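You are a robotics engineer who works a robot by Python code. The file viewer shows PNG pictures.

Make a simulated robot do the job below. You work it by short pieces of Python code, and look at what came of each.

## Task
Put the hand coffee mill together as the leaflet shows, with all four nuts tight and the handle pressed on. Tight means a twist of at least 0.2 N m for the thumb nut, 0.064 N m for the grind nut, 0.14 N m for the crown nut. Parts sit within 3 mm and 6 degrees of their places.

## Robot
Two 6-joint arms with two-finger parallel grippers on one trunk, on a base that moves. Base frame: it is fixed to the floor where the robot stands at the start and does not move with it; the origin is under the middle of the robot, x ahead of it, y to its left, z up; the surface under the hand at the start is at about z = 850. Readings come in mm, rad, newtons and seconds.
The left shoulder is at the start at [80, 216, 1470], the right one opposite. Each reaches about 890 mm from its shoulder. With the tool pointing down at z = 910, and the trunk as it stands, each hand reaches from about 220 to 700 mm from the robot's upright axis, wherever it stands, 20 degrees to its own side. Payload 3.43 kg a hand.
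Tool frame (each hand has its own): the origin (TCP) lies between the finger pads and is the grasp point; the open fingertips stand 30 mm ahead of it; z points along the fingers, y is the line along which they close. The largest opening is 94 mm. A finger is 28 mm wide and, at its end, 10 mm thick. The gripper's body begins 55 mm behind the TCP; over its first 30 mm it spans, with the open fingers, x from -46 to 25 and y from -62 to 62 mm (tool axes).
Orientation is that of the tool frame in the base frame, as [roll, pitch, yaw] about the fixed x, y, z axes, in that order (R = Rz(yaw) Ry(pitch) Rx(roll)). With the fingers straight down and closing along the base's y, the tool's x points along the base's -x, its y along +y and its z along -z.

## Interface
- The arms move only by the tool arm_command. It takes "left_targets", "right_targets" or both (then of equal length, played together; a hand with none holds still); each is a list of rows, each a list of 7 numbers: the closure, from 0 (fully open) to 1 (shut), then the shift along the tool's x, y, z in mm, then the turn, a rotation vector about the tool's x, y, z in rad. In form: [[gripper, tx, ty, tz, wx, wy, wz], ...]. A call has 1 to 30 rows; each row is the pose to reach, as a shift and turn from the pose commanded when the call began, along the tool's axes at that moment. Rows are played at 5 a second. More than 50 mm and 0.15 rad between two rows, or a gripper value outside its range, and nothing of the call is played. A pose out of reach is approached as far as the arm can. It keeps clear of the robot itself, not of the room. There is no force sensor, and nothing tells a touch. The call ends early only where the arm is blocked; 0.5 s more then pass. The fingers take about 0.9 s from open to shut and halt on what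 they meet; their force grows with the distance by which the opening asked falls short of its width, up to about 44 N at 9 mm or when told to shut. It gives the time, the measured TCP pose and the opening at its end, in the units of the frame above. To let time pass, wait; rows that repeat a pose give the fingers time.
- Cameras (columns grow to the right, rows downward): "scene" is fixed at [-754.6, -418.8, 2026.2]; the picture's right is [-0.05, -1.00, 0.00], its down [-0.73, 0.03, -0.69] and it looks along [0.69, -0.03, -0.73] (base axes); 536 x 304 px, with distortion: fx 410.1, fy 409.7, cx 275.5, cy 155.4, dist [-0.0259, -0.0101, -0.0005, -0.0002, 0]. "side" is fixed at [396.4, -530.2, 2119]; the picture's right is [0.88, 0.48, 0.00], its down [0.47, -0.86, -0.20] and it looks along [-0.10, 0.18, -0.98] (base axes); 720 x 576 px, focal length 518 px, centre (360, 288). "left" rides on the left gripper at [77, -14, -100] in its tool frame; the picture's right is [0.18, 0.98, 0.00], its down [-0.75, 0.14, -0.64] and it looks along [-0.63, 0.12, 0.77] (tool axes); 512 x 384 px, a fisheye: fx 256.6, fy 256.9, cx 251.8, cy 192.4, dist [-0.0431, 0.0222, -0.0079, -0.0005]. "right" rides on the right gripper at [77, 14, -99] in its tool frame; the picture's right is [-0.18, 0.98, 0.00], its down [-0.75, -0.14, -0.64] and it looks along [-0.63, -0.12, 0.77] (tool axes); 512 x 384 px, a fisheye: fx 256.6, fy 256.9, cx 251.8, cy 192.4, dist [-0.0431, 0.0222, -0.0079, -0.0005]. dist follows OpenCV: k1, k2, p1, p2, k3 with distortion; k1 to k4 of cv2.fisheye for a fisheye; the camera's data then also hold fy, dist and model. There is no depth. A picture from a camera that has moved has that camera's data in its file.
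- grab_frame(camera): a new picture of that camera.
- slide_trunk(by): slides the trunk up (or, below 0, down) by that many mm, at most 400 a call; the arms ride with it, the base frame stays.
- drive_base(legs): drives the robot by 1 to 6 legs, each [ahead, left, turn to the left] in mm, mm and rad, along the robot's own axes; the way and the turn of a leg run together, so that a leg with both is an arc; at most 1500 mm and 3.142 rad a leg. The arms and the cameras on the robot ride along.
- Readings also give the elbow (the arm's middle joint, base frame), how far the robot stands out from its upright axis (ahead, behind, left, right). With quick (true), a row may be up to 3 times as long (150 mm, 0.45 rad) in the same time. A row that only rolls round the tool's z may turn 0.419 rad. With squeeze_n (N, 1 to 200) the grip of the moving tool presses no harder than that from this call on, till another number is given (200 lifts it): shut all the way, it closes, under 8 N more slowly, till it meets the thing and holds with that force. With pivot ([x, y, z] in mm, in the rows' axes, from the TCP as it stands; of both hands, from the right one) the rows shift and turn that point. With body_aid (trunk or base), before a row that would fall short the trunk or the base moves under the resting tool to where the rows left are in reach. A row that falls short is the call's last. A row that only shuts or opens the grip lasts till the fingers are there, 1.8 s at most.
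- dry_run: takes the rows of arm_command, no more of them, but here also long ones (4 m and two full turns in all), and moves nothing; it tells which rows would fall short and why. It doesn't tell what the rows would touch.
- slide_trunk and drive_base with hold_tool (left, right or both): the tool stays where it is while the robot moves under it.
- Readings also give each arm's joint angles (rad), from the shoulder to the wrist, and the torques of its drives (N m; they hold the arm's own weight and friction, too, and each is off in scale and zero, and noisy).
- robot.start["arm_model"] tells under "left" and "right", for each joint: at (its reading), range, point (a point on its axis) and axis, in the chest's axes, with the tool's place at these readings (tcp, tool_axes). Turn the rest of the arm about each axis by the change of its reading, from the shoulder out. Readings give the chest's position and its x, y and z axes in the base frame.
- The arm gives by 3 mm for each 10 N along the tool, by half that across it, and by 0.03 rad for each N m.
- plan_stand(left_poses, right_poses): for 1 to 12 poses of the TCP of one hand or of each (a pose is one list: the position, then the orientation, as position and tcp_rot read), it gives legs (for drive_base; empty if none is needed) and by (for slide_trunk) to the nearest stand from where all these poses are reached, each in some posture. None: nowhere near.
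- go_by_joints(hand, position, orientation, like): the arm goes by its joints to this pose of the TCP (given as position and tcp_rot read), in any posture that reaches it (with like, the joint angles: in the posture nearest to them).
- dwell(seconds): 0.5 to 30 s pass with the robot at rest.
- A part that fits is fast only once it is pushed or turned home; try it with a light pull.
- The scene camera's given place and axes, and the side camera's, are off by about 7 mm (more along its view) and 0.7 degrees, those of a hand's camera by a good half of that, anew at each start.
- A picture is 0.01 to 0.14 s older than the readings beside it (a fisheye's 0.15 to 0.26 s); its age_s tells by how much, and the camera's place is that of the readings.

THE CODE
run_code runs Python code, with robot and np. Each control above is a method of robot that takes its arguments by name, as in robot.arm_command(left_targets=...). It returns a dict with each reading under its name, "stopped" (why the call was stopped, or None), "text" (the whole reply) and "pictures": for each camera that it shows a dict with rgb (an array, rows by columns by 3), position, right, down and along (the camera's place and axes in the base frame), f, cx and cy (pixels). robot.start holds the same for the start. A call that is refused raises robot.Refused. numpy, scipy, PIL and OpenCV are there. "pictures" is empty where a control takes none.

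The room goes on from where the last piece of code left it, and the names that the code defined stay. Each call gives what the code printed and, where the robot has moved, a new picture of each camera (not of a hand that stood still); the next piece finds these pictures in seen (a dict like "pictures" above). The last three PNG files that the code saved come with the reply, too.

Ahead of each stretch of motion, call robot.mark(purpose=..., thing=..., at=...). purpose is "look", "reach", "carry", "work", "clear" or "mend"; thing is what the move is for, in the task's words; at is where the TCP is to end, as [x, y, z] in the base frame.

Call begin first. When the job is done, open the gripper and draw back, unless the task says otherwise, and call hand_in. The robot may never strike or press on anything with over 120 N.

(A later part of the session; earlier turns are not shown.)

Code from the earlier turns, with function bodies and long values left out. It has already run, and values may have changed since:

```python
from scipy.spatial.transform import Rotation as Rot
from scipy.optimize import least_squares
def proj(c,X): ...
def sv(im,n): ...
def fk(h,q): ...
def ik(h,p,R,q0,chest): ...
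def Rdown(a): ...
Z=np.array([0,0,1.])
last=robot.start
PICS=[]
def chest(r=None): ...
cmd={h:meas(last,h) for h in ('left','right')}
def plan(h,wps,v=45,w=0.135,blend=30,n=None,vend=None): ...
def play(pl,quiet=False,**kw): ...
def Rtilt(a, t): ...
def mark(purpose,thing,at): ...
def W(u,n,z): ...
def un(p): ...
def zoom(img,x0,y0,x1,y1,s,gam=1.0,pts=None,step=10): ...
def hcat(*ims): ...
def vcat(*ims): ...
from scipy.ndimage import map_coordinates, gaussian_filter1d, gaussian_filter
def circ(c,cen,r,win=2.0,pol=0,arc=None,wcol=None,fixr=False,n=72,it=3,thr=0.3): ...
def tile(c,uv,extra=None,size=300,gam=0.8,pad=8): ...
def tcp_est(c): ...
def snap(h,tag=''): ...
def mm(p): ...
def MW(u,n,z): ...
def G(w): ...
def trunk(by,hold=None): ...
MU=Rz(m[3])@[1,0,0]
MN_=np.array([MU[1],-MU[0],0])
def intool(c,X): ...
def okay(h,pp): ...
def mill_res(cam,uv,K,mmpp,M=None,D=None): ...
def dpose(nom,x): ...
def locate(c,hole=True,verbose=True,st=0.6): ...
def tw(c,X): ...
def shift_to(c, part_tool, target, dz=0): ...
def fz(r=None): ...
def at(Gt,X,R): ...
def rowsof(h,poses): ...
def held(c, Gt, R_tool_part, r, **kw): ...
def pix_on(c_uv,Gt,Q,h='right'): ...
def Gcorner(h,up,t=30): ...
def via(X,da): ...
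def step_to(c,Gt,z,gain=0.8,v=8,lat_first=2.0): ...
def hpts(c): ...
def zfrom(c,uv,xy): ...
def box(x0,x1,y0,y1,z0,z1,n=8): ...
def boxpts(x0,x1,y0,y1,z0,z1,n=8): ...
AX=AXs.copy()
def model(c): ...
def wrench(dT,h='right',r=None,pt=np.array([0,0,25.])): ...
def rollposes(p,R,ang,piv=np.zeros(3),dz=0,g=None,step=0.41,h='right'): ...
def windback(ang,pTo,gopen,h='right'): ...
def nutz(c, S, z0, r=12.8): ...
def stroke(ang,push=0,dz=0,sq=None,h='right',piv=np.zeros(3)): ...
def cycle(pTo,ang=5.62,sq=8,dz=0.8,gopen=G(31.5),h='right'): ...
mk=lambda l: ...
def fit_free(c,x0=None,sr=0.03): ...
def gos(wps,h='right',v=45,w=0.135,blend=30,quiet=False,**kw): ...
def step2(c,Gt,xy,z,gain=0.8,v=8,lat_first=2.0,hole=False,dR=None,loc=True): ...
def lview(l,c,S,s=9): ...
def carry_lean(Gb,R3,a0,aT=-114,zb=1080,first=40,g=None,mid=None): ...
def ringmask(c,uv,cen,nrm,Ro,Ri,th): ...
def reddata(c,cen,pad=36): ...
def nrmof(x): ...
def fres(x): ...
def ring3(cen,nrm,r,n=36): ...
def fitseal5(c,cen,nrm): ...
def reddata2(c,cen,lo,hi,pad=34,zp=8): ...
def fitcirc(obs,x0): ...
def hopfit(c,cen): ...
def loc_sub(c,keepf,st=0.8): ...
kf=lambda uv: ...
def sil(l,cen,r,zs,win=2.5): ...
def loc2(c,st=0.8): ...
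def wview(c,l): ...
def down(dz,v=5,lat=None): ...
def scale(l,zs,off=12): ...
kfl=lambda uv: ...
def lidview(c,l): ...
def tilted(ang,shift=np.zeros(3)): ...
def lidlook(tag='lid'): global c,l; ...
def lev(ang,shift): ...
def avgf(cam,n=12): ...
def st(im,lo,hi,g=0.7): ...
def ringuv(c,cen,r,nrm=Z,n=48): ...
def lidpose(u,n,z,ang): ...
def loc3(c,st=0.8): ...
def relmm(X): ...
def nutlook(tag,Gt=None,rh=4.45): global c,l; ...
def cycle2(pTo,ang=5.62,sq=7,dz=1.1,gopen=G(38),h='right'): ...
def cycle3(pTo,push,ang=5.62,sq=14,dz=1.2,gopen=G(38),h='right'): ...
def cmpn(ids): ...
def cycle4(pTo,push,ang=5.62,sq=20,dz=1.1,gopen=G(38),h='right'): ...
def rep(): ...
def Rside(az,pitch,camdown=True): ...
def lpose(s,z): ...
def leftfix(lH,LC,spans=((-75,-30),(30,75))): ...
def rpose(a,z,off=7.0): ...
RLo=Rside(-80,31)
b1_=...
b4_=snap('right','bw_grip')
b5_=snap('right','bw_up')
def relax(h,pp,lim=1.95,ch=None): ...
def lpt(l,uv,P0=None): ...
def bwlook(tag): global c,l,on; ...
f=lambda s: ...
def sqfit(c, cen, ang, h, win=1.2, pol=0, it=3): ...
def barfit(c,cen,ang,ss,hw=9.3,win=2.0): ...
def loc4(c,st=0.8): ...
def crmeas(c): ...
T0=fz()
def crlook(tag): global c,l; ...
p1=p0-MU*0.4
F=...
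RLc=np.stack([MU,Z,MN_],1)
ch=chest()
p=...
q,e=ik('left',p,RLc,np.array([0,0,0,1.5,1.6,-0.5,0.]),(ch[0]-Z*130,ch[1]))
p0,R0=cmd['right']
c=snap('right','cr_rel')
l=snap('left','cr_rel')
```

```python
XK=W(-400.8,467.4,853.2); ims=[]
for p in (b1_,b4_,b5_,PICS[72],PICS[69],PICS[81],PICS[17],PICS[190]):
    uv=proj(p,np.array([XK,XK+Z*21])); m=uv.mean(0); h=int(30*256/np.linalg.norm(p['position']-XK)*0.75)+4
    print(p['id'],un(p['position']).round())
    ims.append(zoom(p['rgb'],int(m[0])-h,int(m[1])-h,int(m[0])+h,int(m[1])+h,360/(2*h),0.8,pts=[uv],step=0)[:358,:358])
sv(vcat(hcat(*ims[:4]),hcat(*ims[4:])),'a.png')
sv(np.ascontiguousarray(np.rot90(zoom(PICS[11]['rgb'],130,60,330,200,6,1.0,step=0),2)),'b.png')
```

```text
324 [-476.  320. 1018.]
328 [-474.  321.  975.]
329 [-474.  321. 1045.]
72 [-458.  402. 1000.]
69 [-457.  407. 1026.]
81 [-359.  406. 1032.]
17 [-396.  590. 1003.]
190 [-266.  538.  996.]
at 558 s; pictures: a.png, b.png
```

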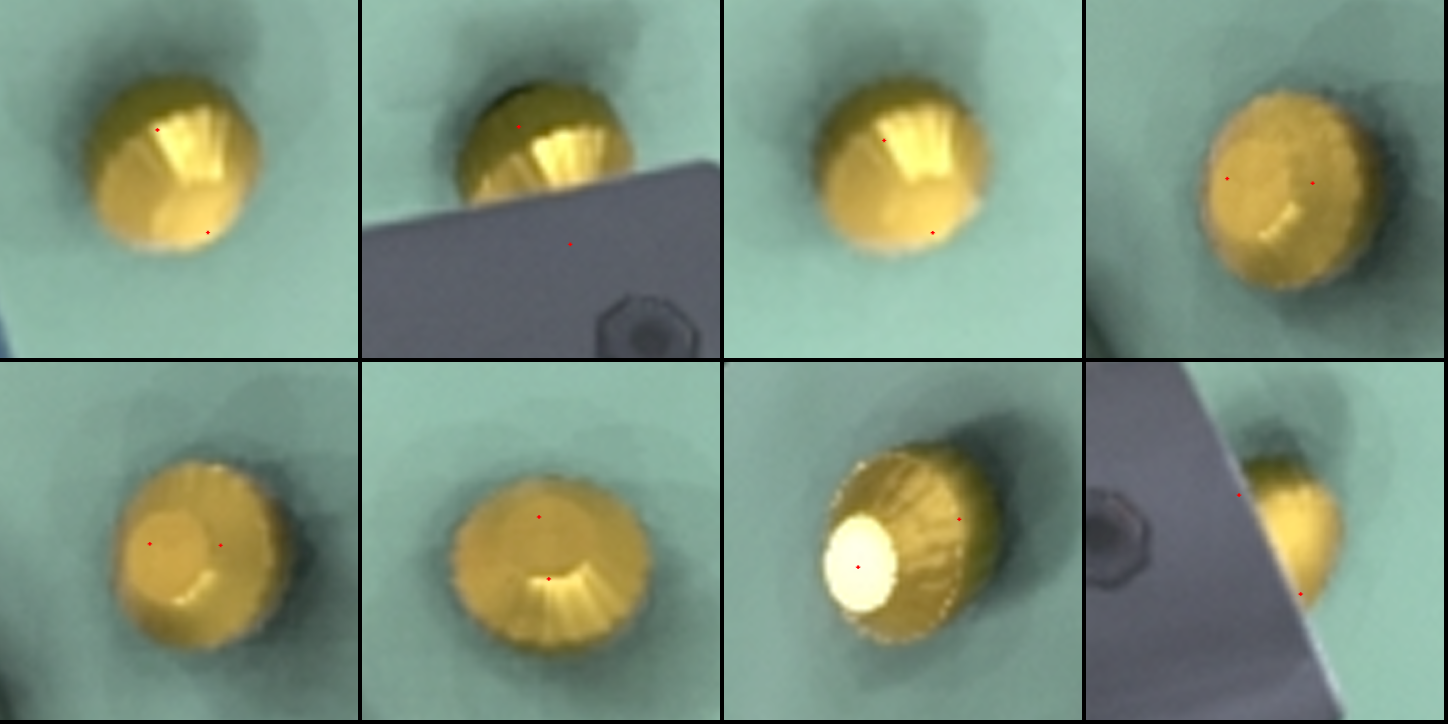

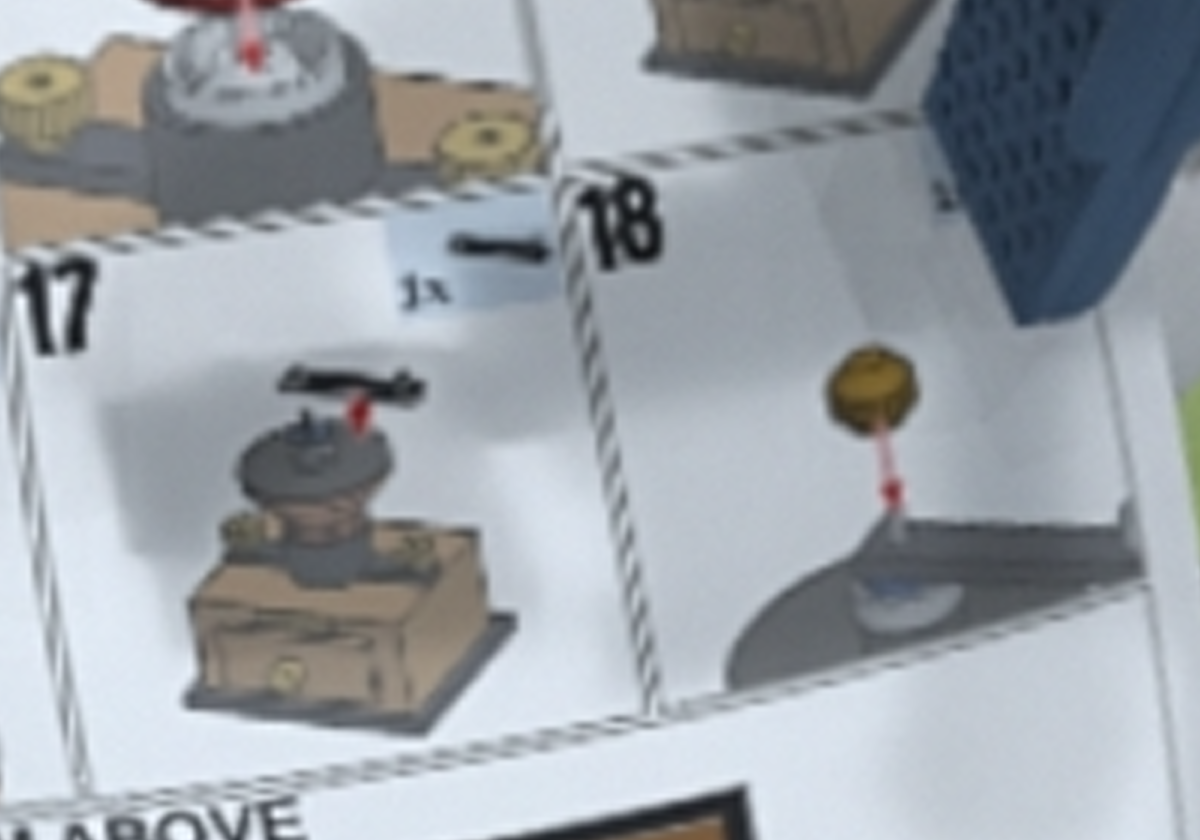

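```python
aK=17; RK=Rdown(aK); pK=XK+Z*(3.5+30); gK=G(38)
print('reach',okay('right',[(pK-Z*2,Rdown(-100),gK)]))
ch=chest()
for dz in (0,-16):
    q,e=ik('right',pK-Z*1,RK,np.array([1.6,0.7,0,0.7,0,-1.4,-2.1]),(ch[0]+Z*dz,ch[1])); print(dz,q.round(2),round(e,2))
    q,e=ik('right',AX+Z*1102,Rdown(172),np.array([-0.4,0.6,0,1.3,0,-1.9,-2.8]),(ch[0]+Z*dz,ch[1])); print(dz,q.round(2),round(e,2))
```

```text
right hand would fall short: row 1 (row 1: the arm is stretched; short by 5.0 mm and 0.0 rad; the last pose is in reach with the trunk moved by -100.0 mm; with body_aid the robot looks for a place from which the rows are in reach)
reach False
0 [ 1.54  0.83  0.    0.22 -0.   -1.04 -2.1 ] 3.41
0 [-0.41  0.63  0.    1.29  0.   -1.93 -2.86] 0.0
-16 [ 1.54  0.74  0.    0.46 -0.   -1.2  -2.1 ] 0.0
-16 [-0.41  0.65  0.    1.32  0.   -1.97 -2.86] 0.0
at 558 s; pictures: scene, side
```

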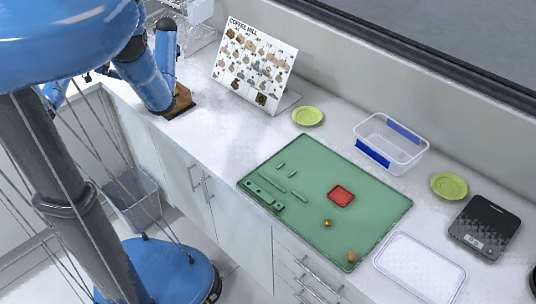

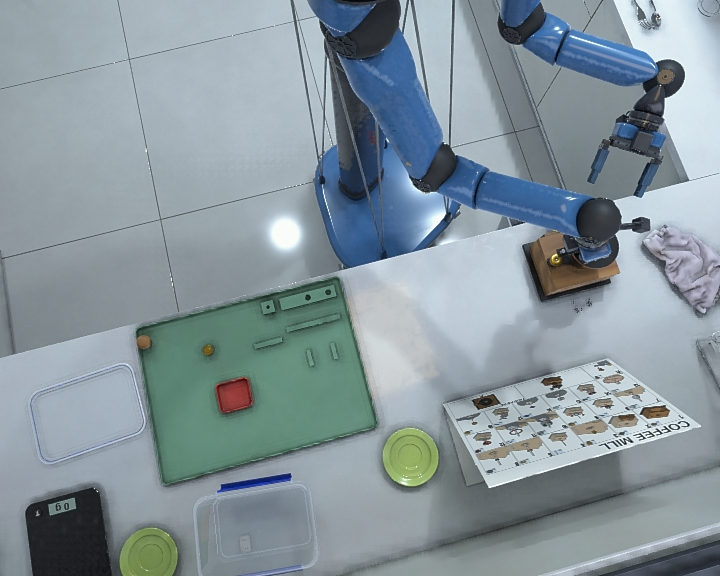

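```python
p0,R0=cmd['right']; f=lambda s: -136.6+(aK+136.6)*s
wps=[(p0+Z*26-MU*6,Rtilt(f(0.02),-17)),(MW(-185,75,1098),Rtilt(f(0.2),-10),gK),(W(170,580,1040),Rtilt(f(0.45),-3)),(W(-130,545,975),Rdown(f(0.75))),(pK+Z*58,Rdown(f(0.98))),(pK+Z*43,RK)]
pr=plan('right',wps,v=45,w=0.135,blend=22); pr,env=relax('right',pr); print(len(pr),env)
dLo=np.array([np.cos(np.radians(-80)),np.sin(np.radians(-80)),0]); pLs=AX*[1,1,0]-dLo*101+Z*1064
pl=plan('left',[(pLs,RLo,G(42))],v=12); pl=[(cmd['left'][0],RLo,0.0)]*4+pl; pl+=[pl[-1]]*(len(pr)-len(pl))
if okay('right',pr) and okay('left',pl):
    mark('reach','crown nut',pK)
    play({'right':pr,'left':pl})
    trunk(-17,hold='left')
    n1_=snap('right','cn_hover'); l=snap('left','cr_done')
    uv=proj(n1_,XK+Z*13)
    sv(hcat(zoom(n1_['rgb'],uv[0]-35,uv[1]-35,uv[0]+35,uv[1]+35,10,0.8,pts=[ringuv(n1_,XK+Z*13,12),ringuv(n1_,XK+Z*20,6)]),zoom(l['rgb'],150,100,300,190,7,0.8,step=10)),'a.png')
```

```text
24 [4.2 5.4 6.6 7.8 9.  9.  8.  7.  5.8 4.6 3.4 2.2 1.  0.  0.  0.  0.  0.  0.  0.  0.  0.  0.  0. ]
right t 563.1 p [  22.  -612.3  929.7] err [0.66 3.04 0.  ] rot err [ 0.1  -0.03 -0.18] w 38.0 q [ 1.54  0.64  0.    0.73  0.   -1.38 -2.1 ] chest z 1501.4 stop None
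left t 563.1 p [ 681.3  103.3 1063.8] err [ 0.65  1.98 -0.2 ] rot err [-0.08  0.06  0.03] w 42.0 q [ 0.11  0.1   0.    1.67  0.96 -1.4  -1.23] chest z 1501.4 stop None
right t 564.0 p [  21.8 -613.5  912.5] err [ 0.46  1.84 -0.2 ] rot err [ 0.07 -0.1   0.22] w 38.0 q [ 1.54  0.64  0.    0.72  0.   -1.36 -2.11] chest z 1486.9 stop None
left t 564.0 p [ 678.4  103.4 1063.7] err [-2.25  2.08 -0.3 ] rot err [-0.08  0.03  0.07] w 42.0 q [ 0.11  0.1   0.    1.71  0.96 -1.42 -1.19] chest z 1486.9 stop None
at 564 s; pictures: scene, right, left, side, a.png
```

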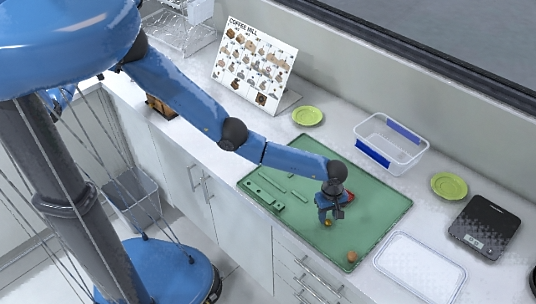

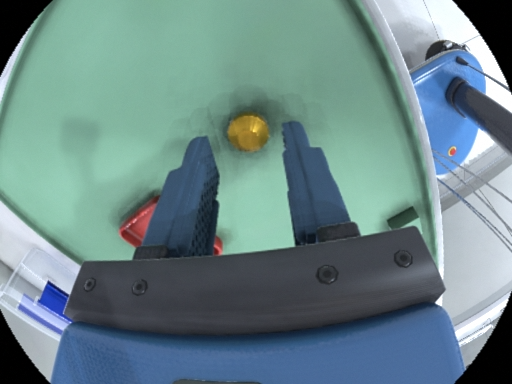

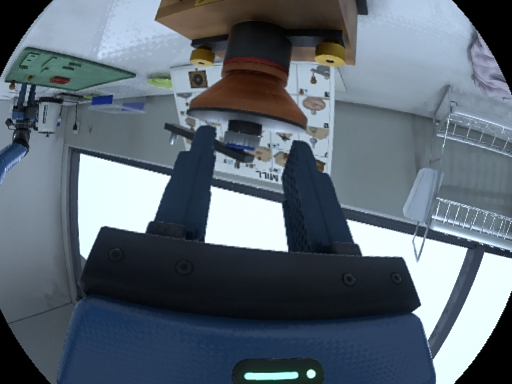

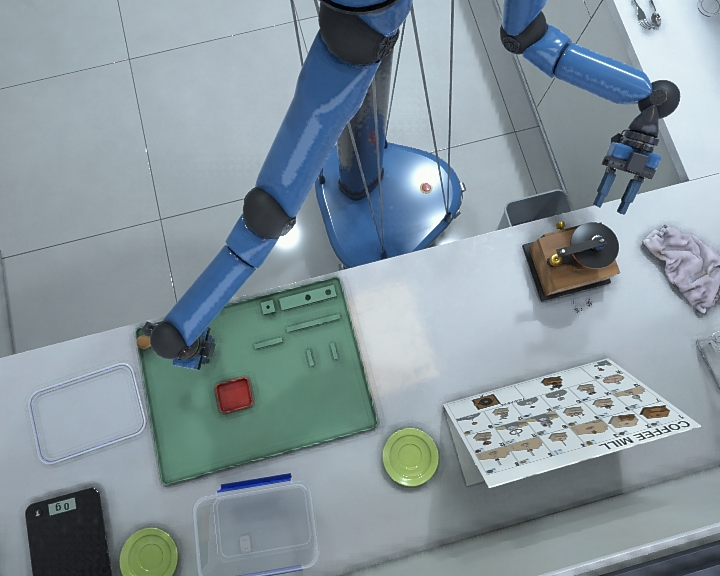

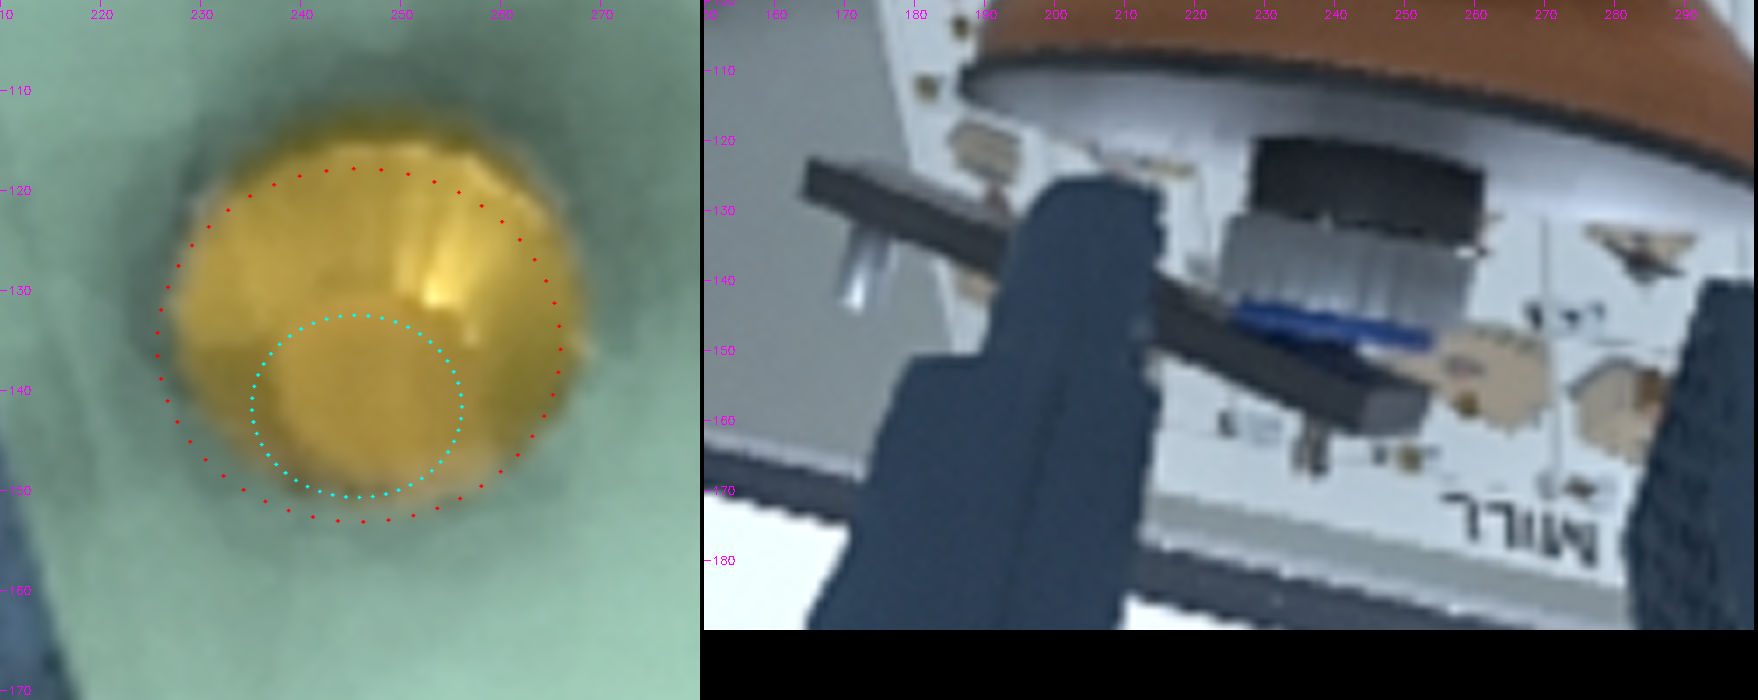

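```python
def yel(im): im=im.astype(float); return (im[...,0]-im[...,2])/(im.sum(2)+30)*300
def outline(p,X0,rad=22):
    m=proj(p,X0); s=256.6/np.linalg.norm(p['position']-X0); g=gaussian_filter(yel(p['rgb']),0.5); out=[]
    for t in np.radians(np.arange(0,360,8)):
        rr=np.arange(5*s,rad*s,0.1); v=map_coordinates(g,[m[1]+rr*np.sin(t),m[0]+rr*np.cos(t)],order=1)
        thr=(np.median(v[:15])+np.median(v[-15:]))/2; k=np.where(v>thr)[0]
        if len(k): out.append(m+rr[k[-1]]*np.array([np.cos(t),np.sin(t)]))
    return np.array(out)
from scipy.spatial import ConvexHull
def hulld(uvm,uv):
    eq=ConvexHull(uvm).equations; return (uv@eq[:,:2].T+eq[:,2]).max(1)
views=[n1_,b1_,b5_,PICS[72],PICS[69],PICS[81],PICS[17]]; OUT=[outline(p,XK+Z*11) for p in views]
def prof_(x): return [(x[0],0),(x[1],x[2]),(x[1],x[3]),(x[4],x[5])]
def f(x):
    r=[]
    for k,(p,o) in enumerate(zip(views,OUT)):
        cen=XK+np.r_[x[6+2*k:8+2*k],0]; uvm=np.vstack([ringuv(p,cen+Z*z,rr,n=36) for rr,z in prof_(x)]); r.append(hulld(uvm,o)/0.4)
    d_=x[6:].reshape(-1,2); r.append(((d_-d_.mean(0))/0.7).ravel()); r.append((x[:6]-[10,12,4,12,6,20])/[2,1,3,3,0.5,2])
    return np.concatenate(r)
s=least_squares(f,np.r_[10,12,4,12,6,20,np.zeros(2*len(views))],loss='cauchy'); print(s.x[:6].round(2),s.x[6:].reshape(-1,2).round(2))
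CNP=prof_(s.x); XK1=XK+np.r_[s.x[6:8],0]; print(intool(n1_,XK1))
ims=[]
for k,(p,o) in enumerate(zip(views,OUT)):
    cen=XK+np.r_[s.x[6+2*k:8+2*k],0]; ims.append(tile(p,o,[ringuv(p,cen+Z*z,rr,n=24) for rr,z in CNP],size=340,pad=4)[:336,:336])
sv(vcat(hcat(*ims[:4]),hcat(*ims[4:])),'a.png')
```

```text
[10.43 12.28  5.76  9.02  6.02 16.66] [[ 0.04  1.24]
 [ 0.77 -0.56]
 [ 0.43  0.51]
 [-0.32  1.16]
 [-0.21  1.45]
 [-0.78  1.05]
 [-2.75  2.97]]
[ 0.4  -0.35 58.59]
at 564 s; pictures: a.png
```

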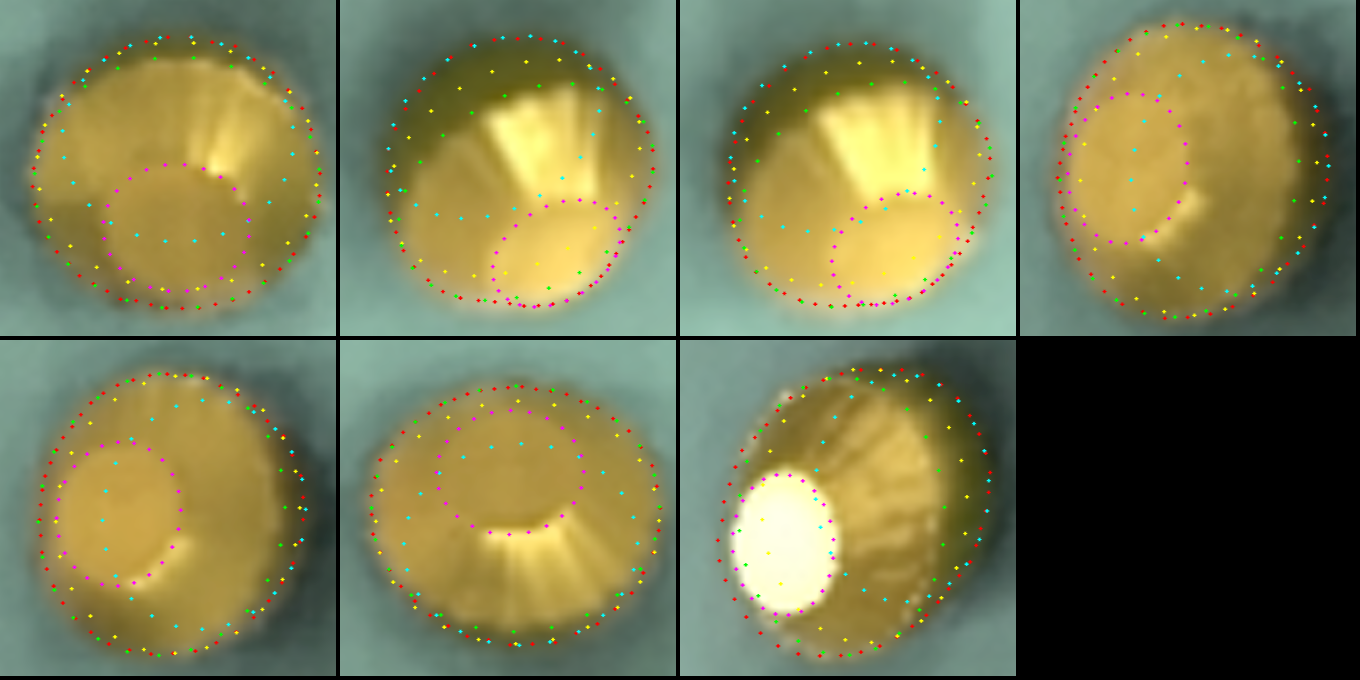

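```python
p0,R0=cmd['right']
gos([(p0-Z*26.5,R0,G(33))],v=13)
n2_=snap('right','cn_down')
def cnfit(p,X0,Q=None,free_z=False):
    o=outline(p,X0+Z*9); cen=proj(p,X0+Z*9); d_=o-cen; k=np.abs(d_[:,0])<0.8*np.linalg.norm(d_,axis=1)+ (1e3 if p['width']>30 else 0); o=o[k]
    f=lambda x: np.r_[hulld(np.vstack([ringuv(p,X0+x+Z*z,rr,n=36) for rr,z in CNP]),o)/0.4,x[2]/(2 if free_z else 0.01)]
    s=least_squares(f,np.zeros(3),loss='cauchy'); return X0+s.x,o
XK2,o=cnfit(n2_,XK1); print(intool(n2_,XK2),intool(n2_,cnfit(n2_,XK1,free_z=True)[0]))
sv(tile(n2_,o,[ringuv(n2_,XK2+Z*z,rr,n=24) for rr,z in CNP],size=600,pad=20),'a.png')
```

```text
right t 565.5 p [  23.4 -612.   886. ] err [ 2.06  3.34 -0.2 ] rot err [-0.23 -0.13  0.28] w 39.2 q [ 1.54  0.69  0.    0.55  0.   -1.23 -2.11] chest z 1484.0 stop None
[ 0.08 -0.59 32.65] [ 1.07 -0.45 30.99]
at 565 s; pictures: scene, right, side, a.png
```

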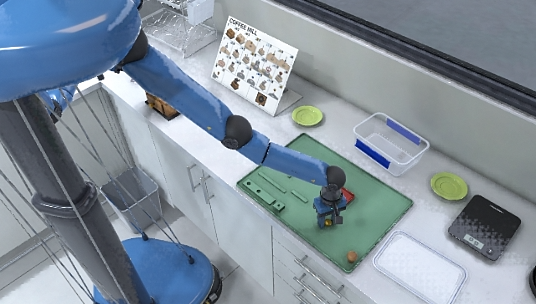

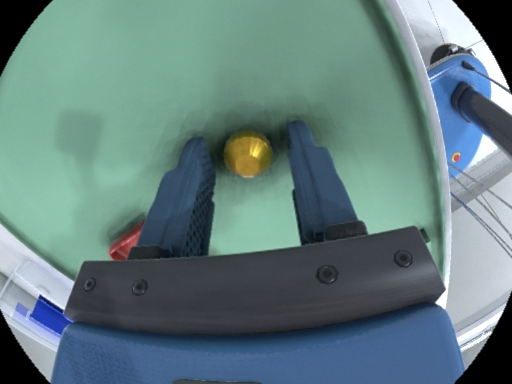

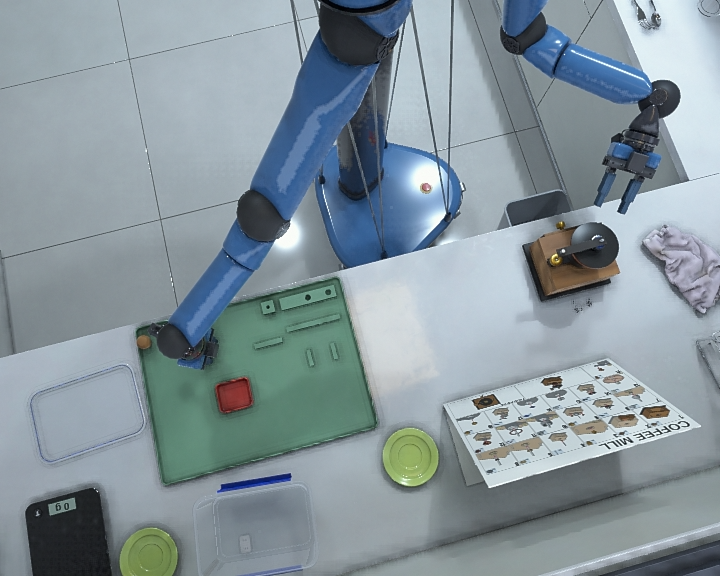

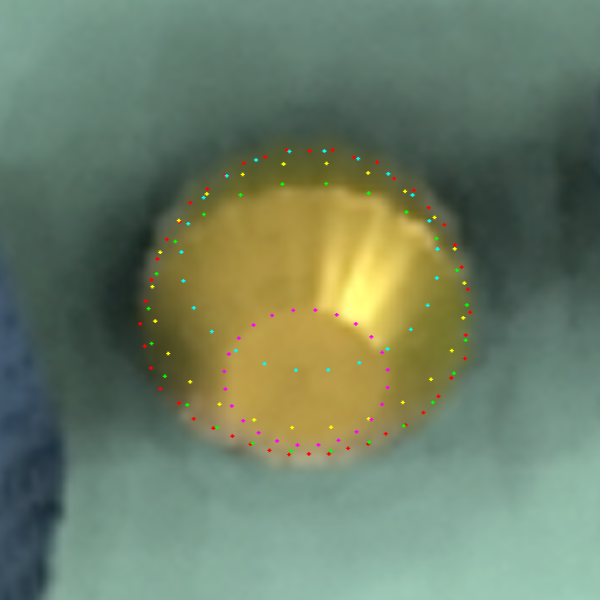

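```python
play({'right':[(cmd['right'][0],cmd['right'][1],1.0)]},squeeze_n=20)
n3_=snap('right','cn_grip'); XK3,o=cnfit(n3_,XK2); GKb=intool(n3_,XK3); print(GKb,last['right_width'])
SX=AX*[1,1,0]+np.array([-2.0,0.0,0]); aT=172; RM=Rdown(aT); f=lambda s: aK+(aT-aK)*s
pOver=at(GKb,SX+Z*1073,RM); p0,R0=cmd['right']
wps=[(p0+Z*42,Rdown(f(0.03))),(W(-130,545,985),Rdown(f(0.3))),(W(170,580,1040),Rdown(f(0.6))),(MW(-175,80,1098),Rdown(f(0.85))),(pOver+MW(-50,26,2)-MW(0,0,0),Rdown(f(0.97))),(pOver,RM)]
pp=plan('right',wps,v=45,w=0.135,blend=20); pp,env=relax('right',pp,lim=1.99); print(len(pp),env)
for p,R,g in pp[-6:]: print(mm(p+R@GKb).round())
if 20<last['right_width']<26 and okay('right',pp):
    mark('carry','crown nut',pOver-Z*22)
    play({'right':pp+[pp[-1]]})
    c=snap('right','cn_over'); l=snap('left','cn_over')
    sv(hcat(zoom(c['rgb'],200,85,300,185,7,0.8),zoom(l['rgb'],200,125,280,200,10,0.8,step=5)),'a.png')
```

```text
right t 567.4 p [  23.5 -612.1  885.4] err [ 2.16  3.24 -0.8 ] rot err [0.03 0.01 0.28] w 22.6 q [ 1.54  0.7   0.    0.53  0.   -1.23 -2.1 ] chest z 1484.0 stop None
[ 0.3  -0.33 32.77] 22.6
25 [0.  0.  0.  0.  0.  0.  0.  0.  0.  0.  0.  0.  1.2 2.4 3.6 4.8 6.  7.  8.  9.  9.  7.5 6.  2.5 0. ]
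[-171.   83. 1065.]
[-131.   66. 1069.]
[ -91.   47. 1072.]
[ -52.   28. 1075.]
[ -17.    9. 1074.]
[  -1.   -1. 1073.]
right t 573.1 p [ 696.8    5.  1104.3] err [ 0.96  3.43 -1.47] rot err [-0.07  0.13 -0.02] w 22.6 q [-0.42  0.65  0.    1.33 -0.   -1.98 -2.85] chest z 1484.0 stop None
at 573 s; pictures: scene, right, side, a.png
```

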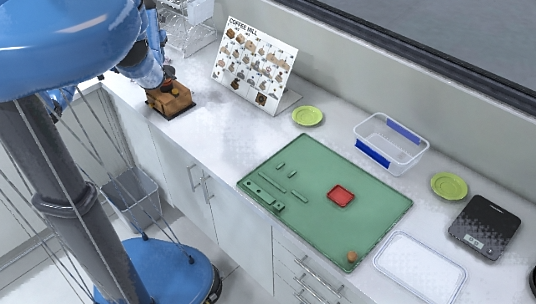

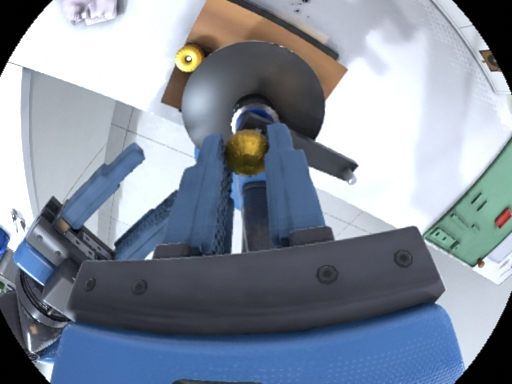

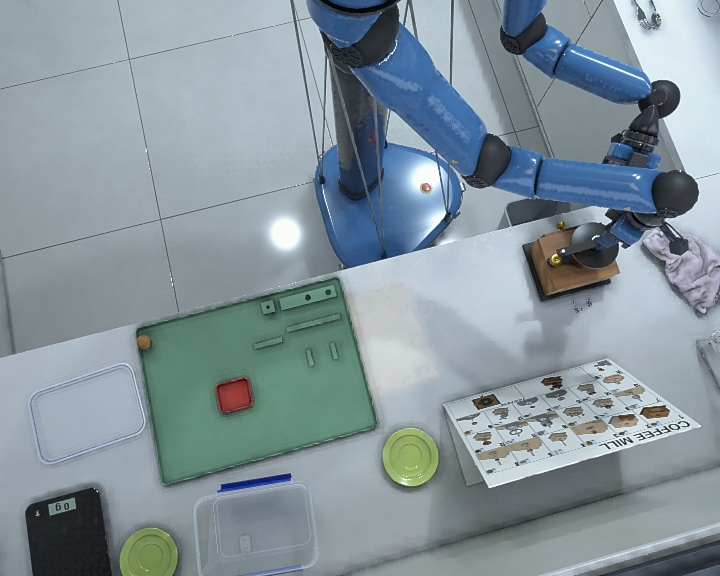

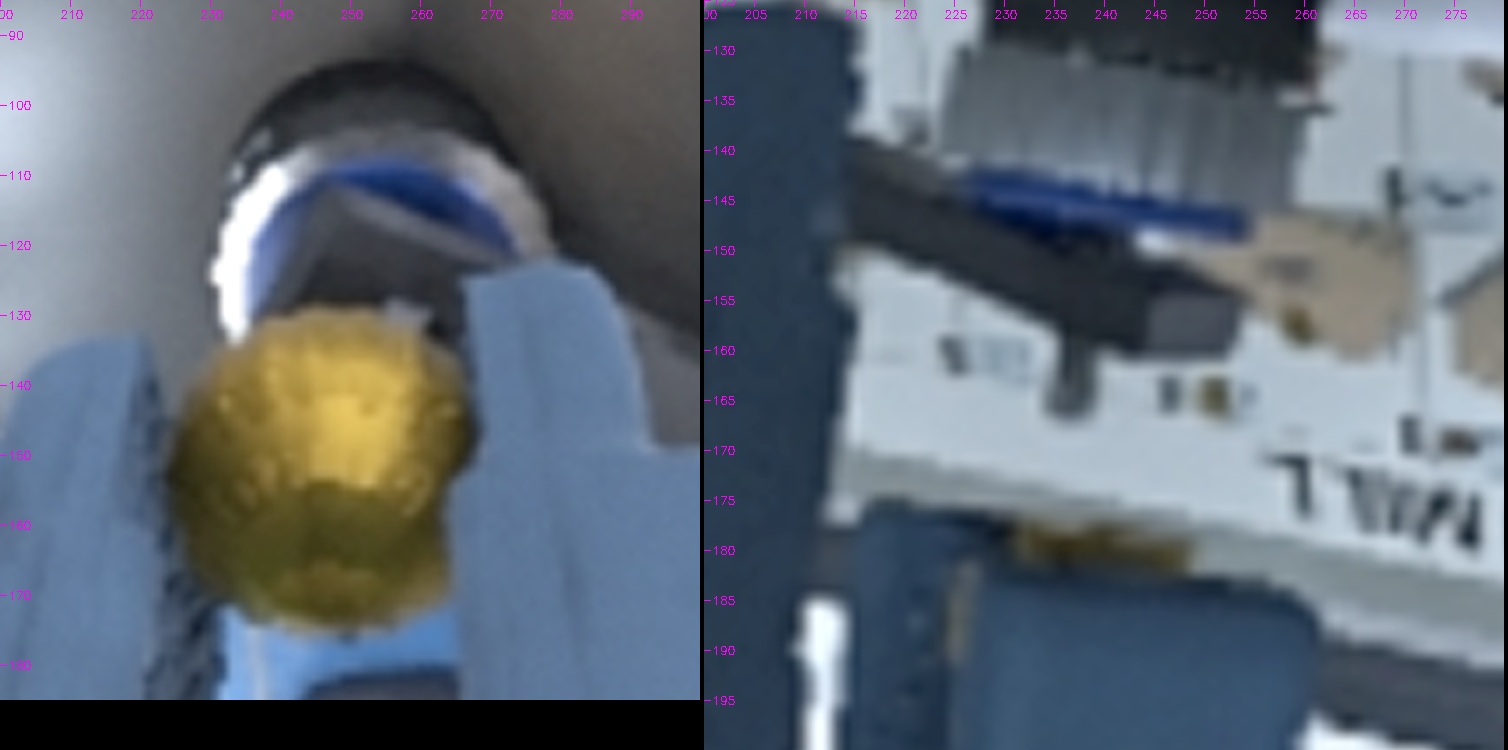

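```python
import inspect
print(AX, GKb, cmd['right'][0], cmd['left'][0])
from PIL import Image
sv(hcat(np.array(Image.fromarray(st(c['rgb'],0,255,0.8).astype(np.uint8)).resize((1024,768),Image.BICUBIC))),'a.png')
sv(hcat(np.array(Image.fromarray(st(l['rgb'],0,255,0.8).astype(np.uint8)).resize((1024,768),Image.BICUBIC))),'b.png')
```

```text
[698.19   1.86   0.  ] [ 0.3  -0.33 32.77] [ 695.84    1.57 1105.77] [ 680.65  101.32 1064.  ]
at 573 s; pictures: a.png, b.png
```

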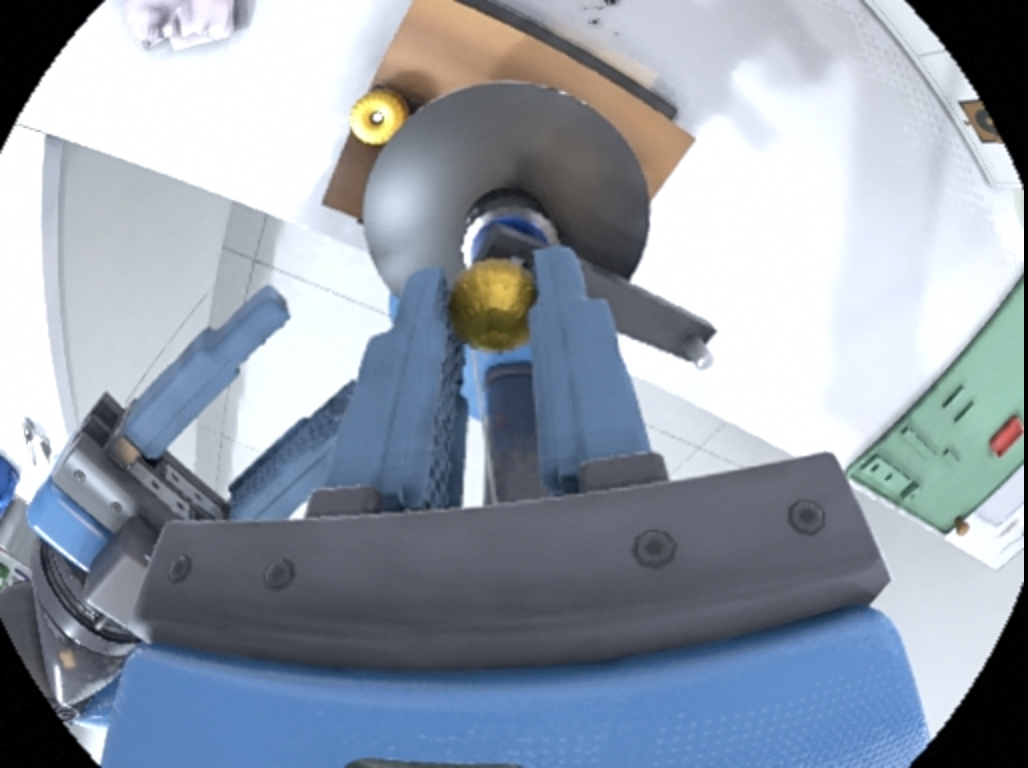

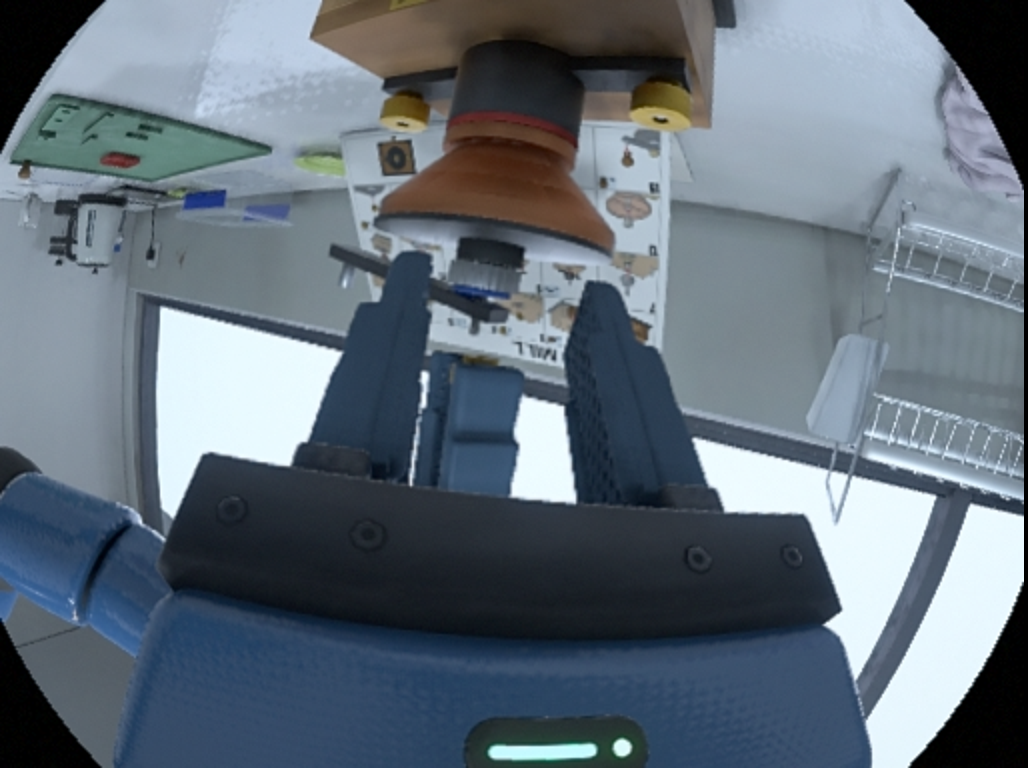

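```python
loc3(c); p,R=c['pose']
print('nut bottom',(p+R@GKb-AX).round(2),'raw',(tcp_est(c)[0]+tcp_est(c)[1]@GKb-AX).round(2),'cmd',(cmd['right'][0]+cmd['right'][1]@GKb-AX).round(2))
az=np.degrees(np.arctan2(*(c['position']-AX)[1::-1])); print('cam az',az,c['position'])
o1=circ(c,AX+Z*1020,53.4,win=3,arc=[(az-100,az+100)],fixr=True); print('lid',(o1['c']-AX).round(2),o1['rms'],o1['n'])
o2=circ(c,AX+Z*1041.5,15.85,win=2.5,arc=[(az-110,az-60),(az+60,az+110)],fixr=True,pol=-1); print('gn',(o2['c']-AX).round(2),o2['rms'],o2['n'])
print('tip',lpt(l,(236.3,166.5)),'nut',lpt(l,(239.5,178)))
sv(hcat(zoom(c['rgb'],205,85,305,185,8,0.8,pts=[o2['uv'],ringuv(c,AX+Z*1041.5,15.85),ringuv(c,AX+Z*1063.5,2.5),ringuv(c,p+R@GKb,12)]),zoom(l['rgb'],195,125,275,205,10,0.7,step=5)),'a.png')
```

```text
dp [-0.03  0.85  1.11] [34 13 40  5] mad 0.12
nut bottom [  -0.74    3.7  1072.2 ] raw [  -0.71    2.86 1071.09] cmd [  -2.    0. 1073.]
cam az -16.989885897110472 [ 765.    -18.56 1195.02]
lid [  -2.31    0.54 1020.  ] 0.1967688029678506 36
gn [  -2.64   -0.45 1041.5 ] 0.2050012053143712 13
tip [  -3.52 1063.84] nut [   0.83 1073.55]
at 573 s; pictures: a.png
```

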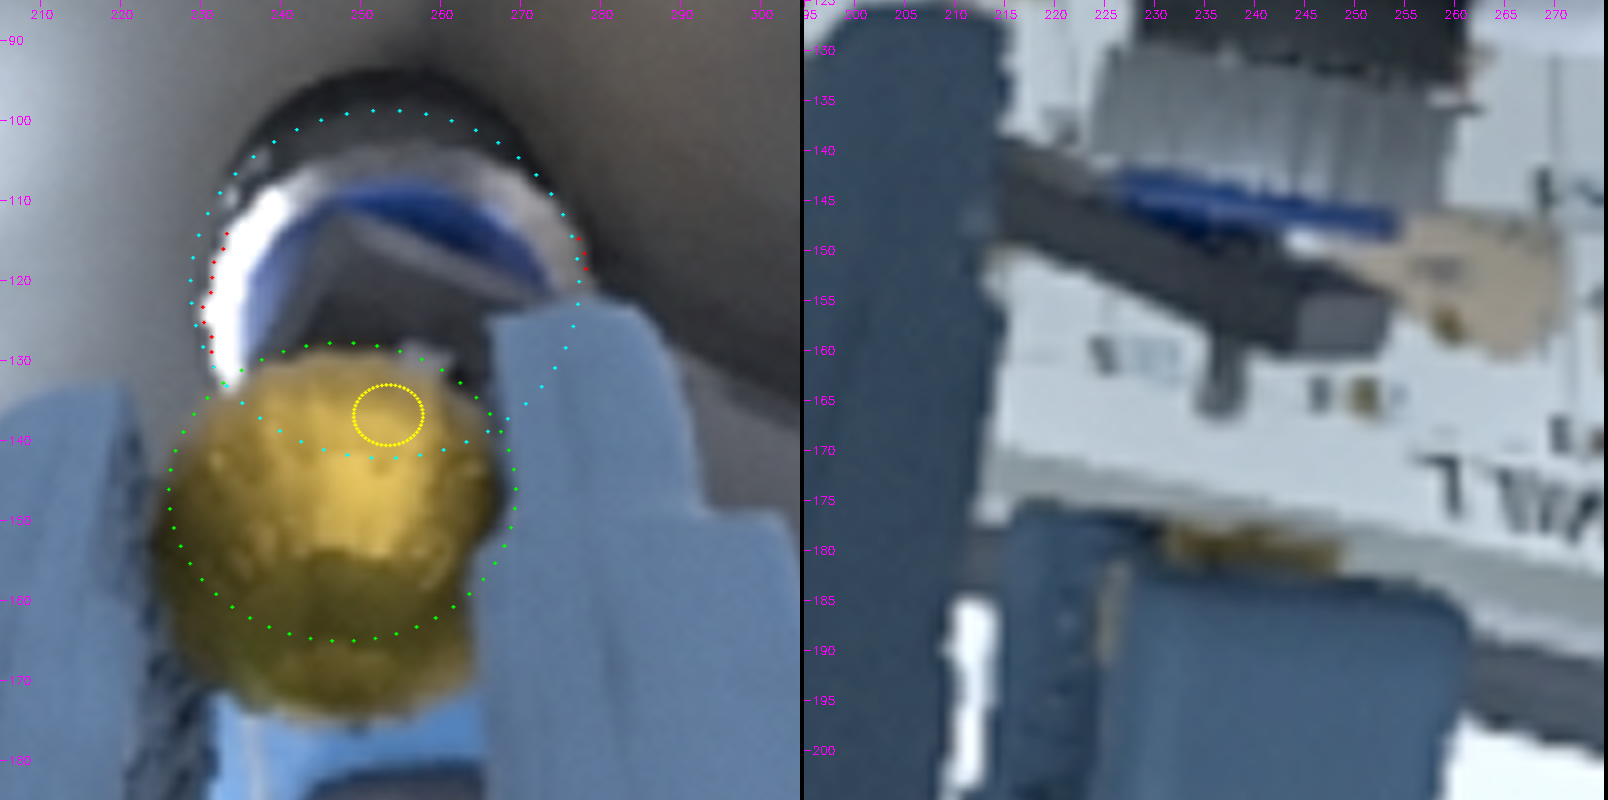

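```python
pc=cmd['right'][0]+[-2.6,-2.6,-5]
mark('carry','crown nut',pc-Z*8)
gos([(pc,)],v=3,blend=1)
def cnlook(tag):
    global c,l
    c=snap('right',tag); l=snap('left',tag); loc3(c); p,R=c['pose']
    print('nut bottom',(p+R@GKb-AX).round(2),'raw',(tcp_est(c)[0]+tcp_est(c)[1]@GKb-AX).round(2),'cmd',(cmd['right'][0]+cmd['right'][1]@GKb-AX).round(2),'T',fz().round(2))
    sv(hcat(zoom(c['rgb'],205,85,305,185,8,0.8),zoom(l['rgb'],205,135,270,195,13.34,0.7,step=5)),'a.png')
cnlook('cn2')
az=np.degrees(np.arctan2(*(c['position']-AX)[1::-1]))
o1=circ(c,AX+Z*1020+[-2,0,0],53.4,win=3,arc=[(az-100,az+100)],fixr=True); print('lid',(o1['c']-AX).round(2),o1['rms'],o1['n'])
```

```text
right t 574.7 p [ 693.8    1.3 1099.6] err [ 0.56  2.33 -1.17] rot err [-0.08  0.07 -0.02] w 22.6 q [-0.41  0.63  0.    1.34 -0.   -1.98 -2.85] chest z 1484.0 stop None
dp [0.59 1.54 0.49] [34 14 39  4] mad 0.12
nut bottom [  -2.63    0.24 1067.18] raw [  -3.22   -1.31 1066.68] cmd [  -4.6   -2.6 1068. ] T [ 0.05 19.07 -0.16  6.96 -0.02 -0.06  0.02]
lid [  -2.56    0.49 1020.  ] 0.16463471502544602 38
at 575 s; pictures: scene, right, side, a.png
```

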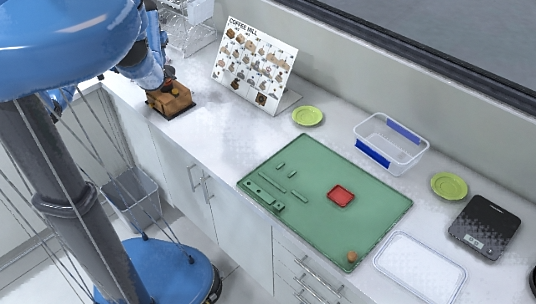

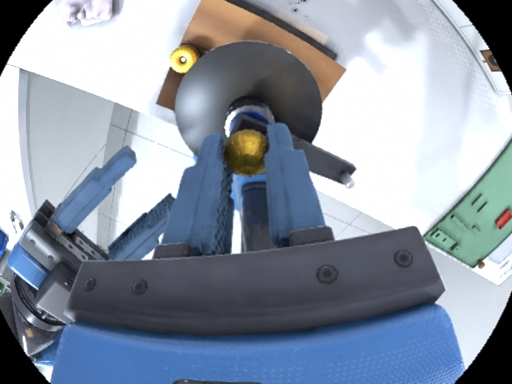

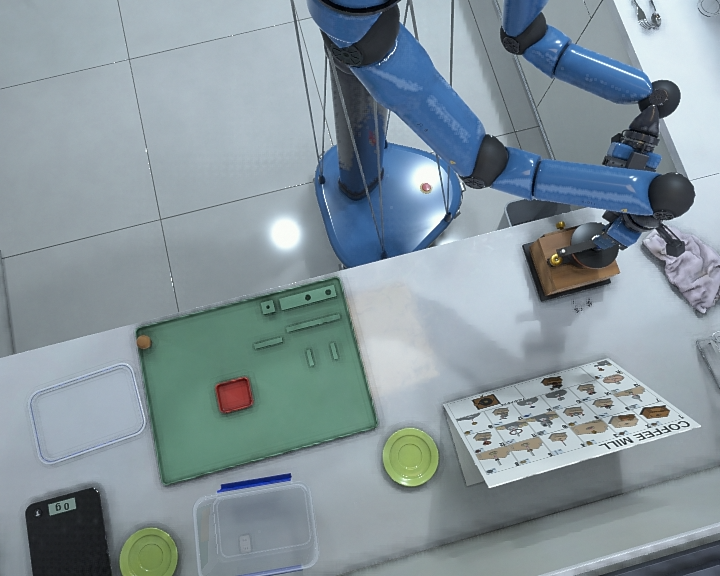

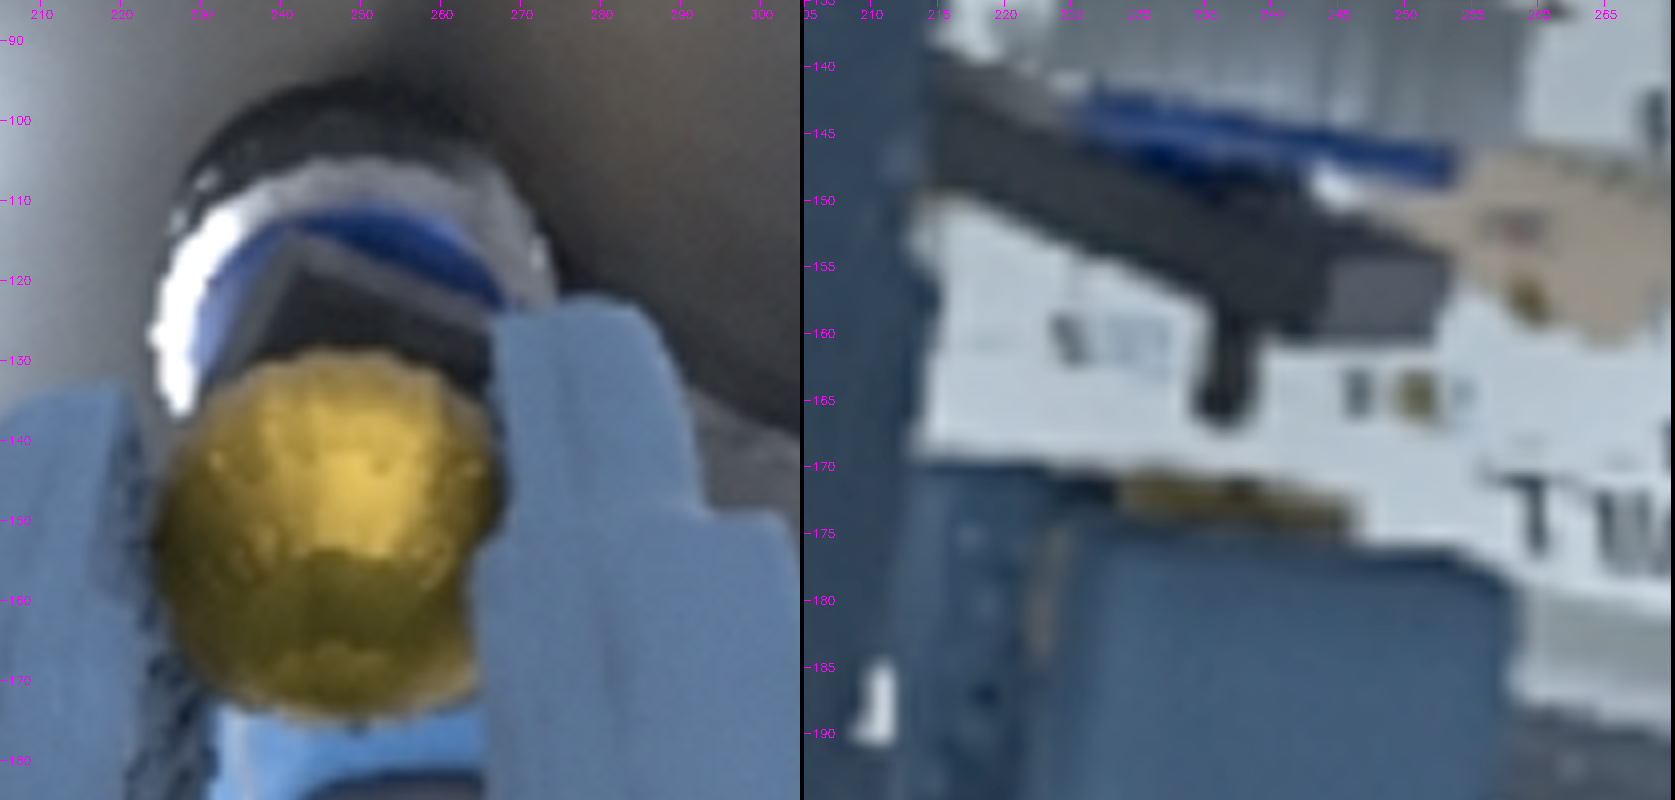

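```python
print(CNP)
A=avgf('left',12); B=avgf('right',8)
A8=st(A,0,200,0.6).astype(np.uint8)
print(lpt(l,(236.4,167)),lpt(l,(228.3,170.6)),lpt(l,(246.5,172.5)),lpt(l,(222,178)))
p,R=c['pose']
sv(hcat(zoom(A8,210,140,265,195,16,1,step=5),zoom(st(B,0,255,0.7).astype(np.uint8),215,90,285,180,9.8,1,step=5)),'a.png')
o2=circ(dict(c,rgb=B.astype(np.uint8)),AX+Z*1041.5+[-2.5,0,0],15.85,win=2,arc=[(az-100,az-60),(az+60,az+100)],fixr=True,pol=-1); print('gn',(o2['c']-AX).round(2),o2['rms'],o2['n'])
print(np.degrees(Rot.from_matrix(R@cmd['right'][1].T).as_rotvec()), R[:,0],R[:,1])
```

```text
[(np.float64(10.431790758805551), 0), (np.float64(12.276848016448772), np.float64(5.756027441099582)), (np.float64(12.276848016448772), np.float64(9.020349066124478)), (np.float64(6.016526675933905), np.float64(16.65501229753633))]
[  -3.21 1064.23] [  -9.85 1068.46] [   6.39 1067.72] [ -14.47 1075.83]
gn [  -2.19   -1.14 1041.5 ] 0.21511129170908908 11
[-0.05  0.09 -0.06] [ 0.99 -0.14 -0.  ] [-0.14 -0.99  0.  ]
at 575 s; pictures: a.png
```

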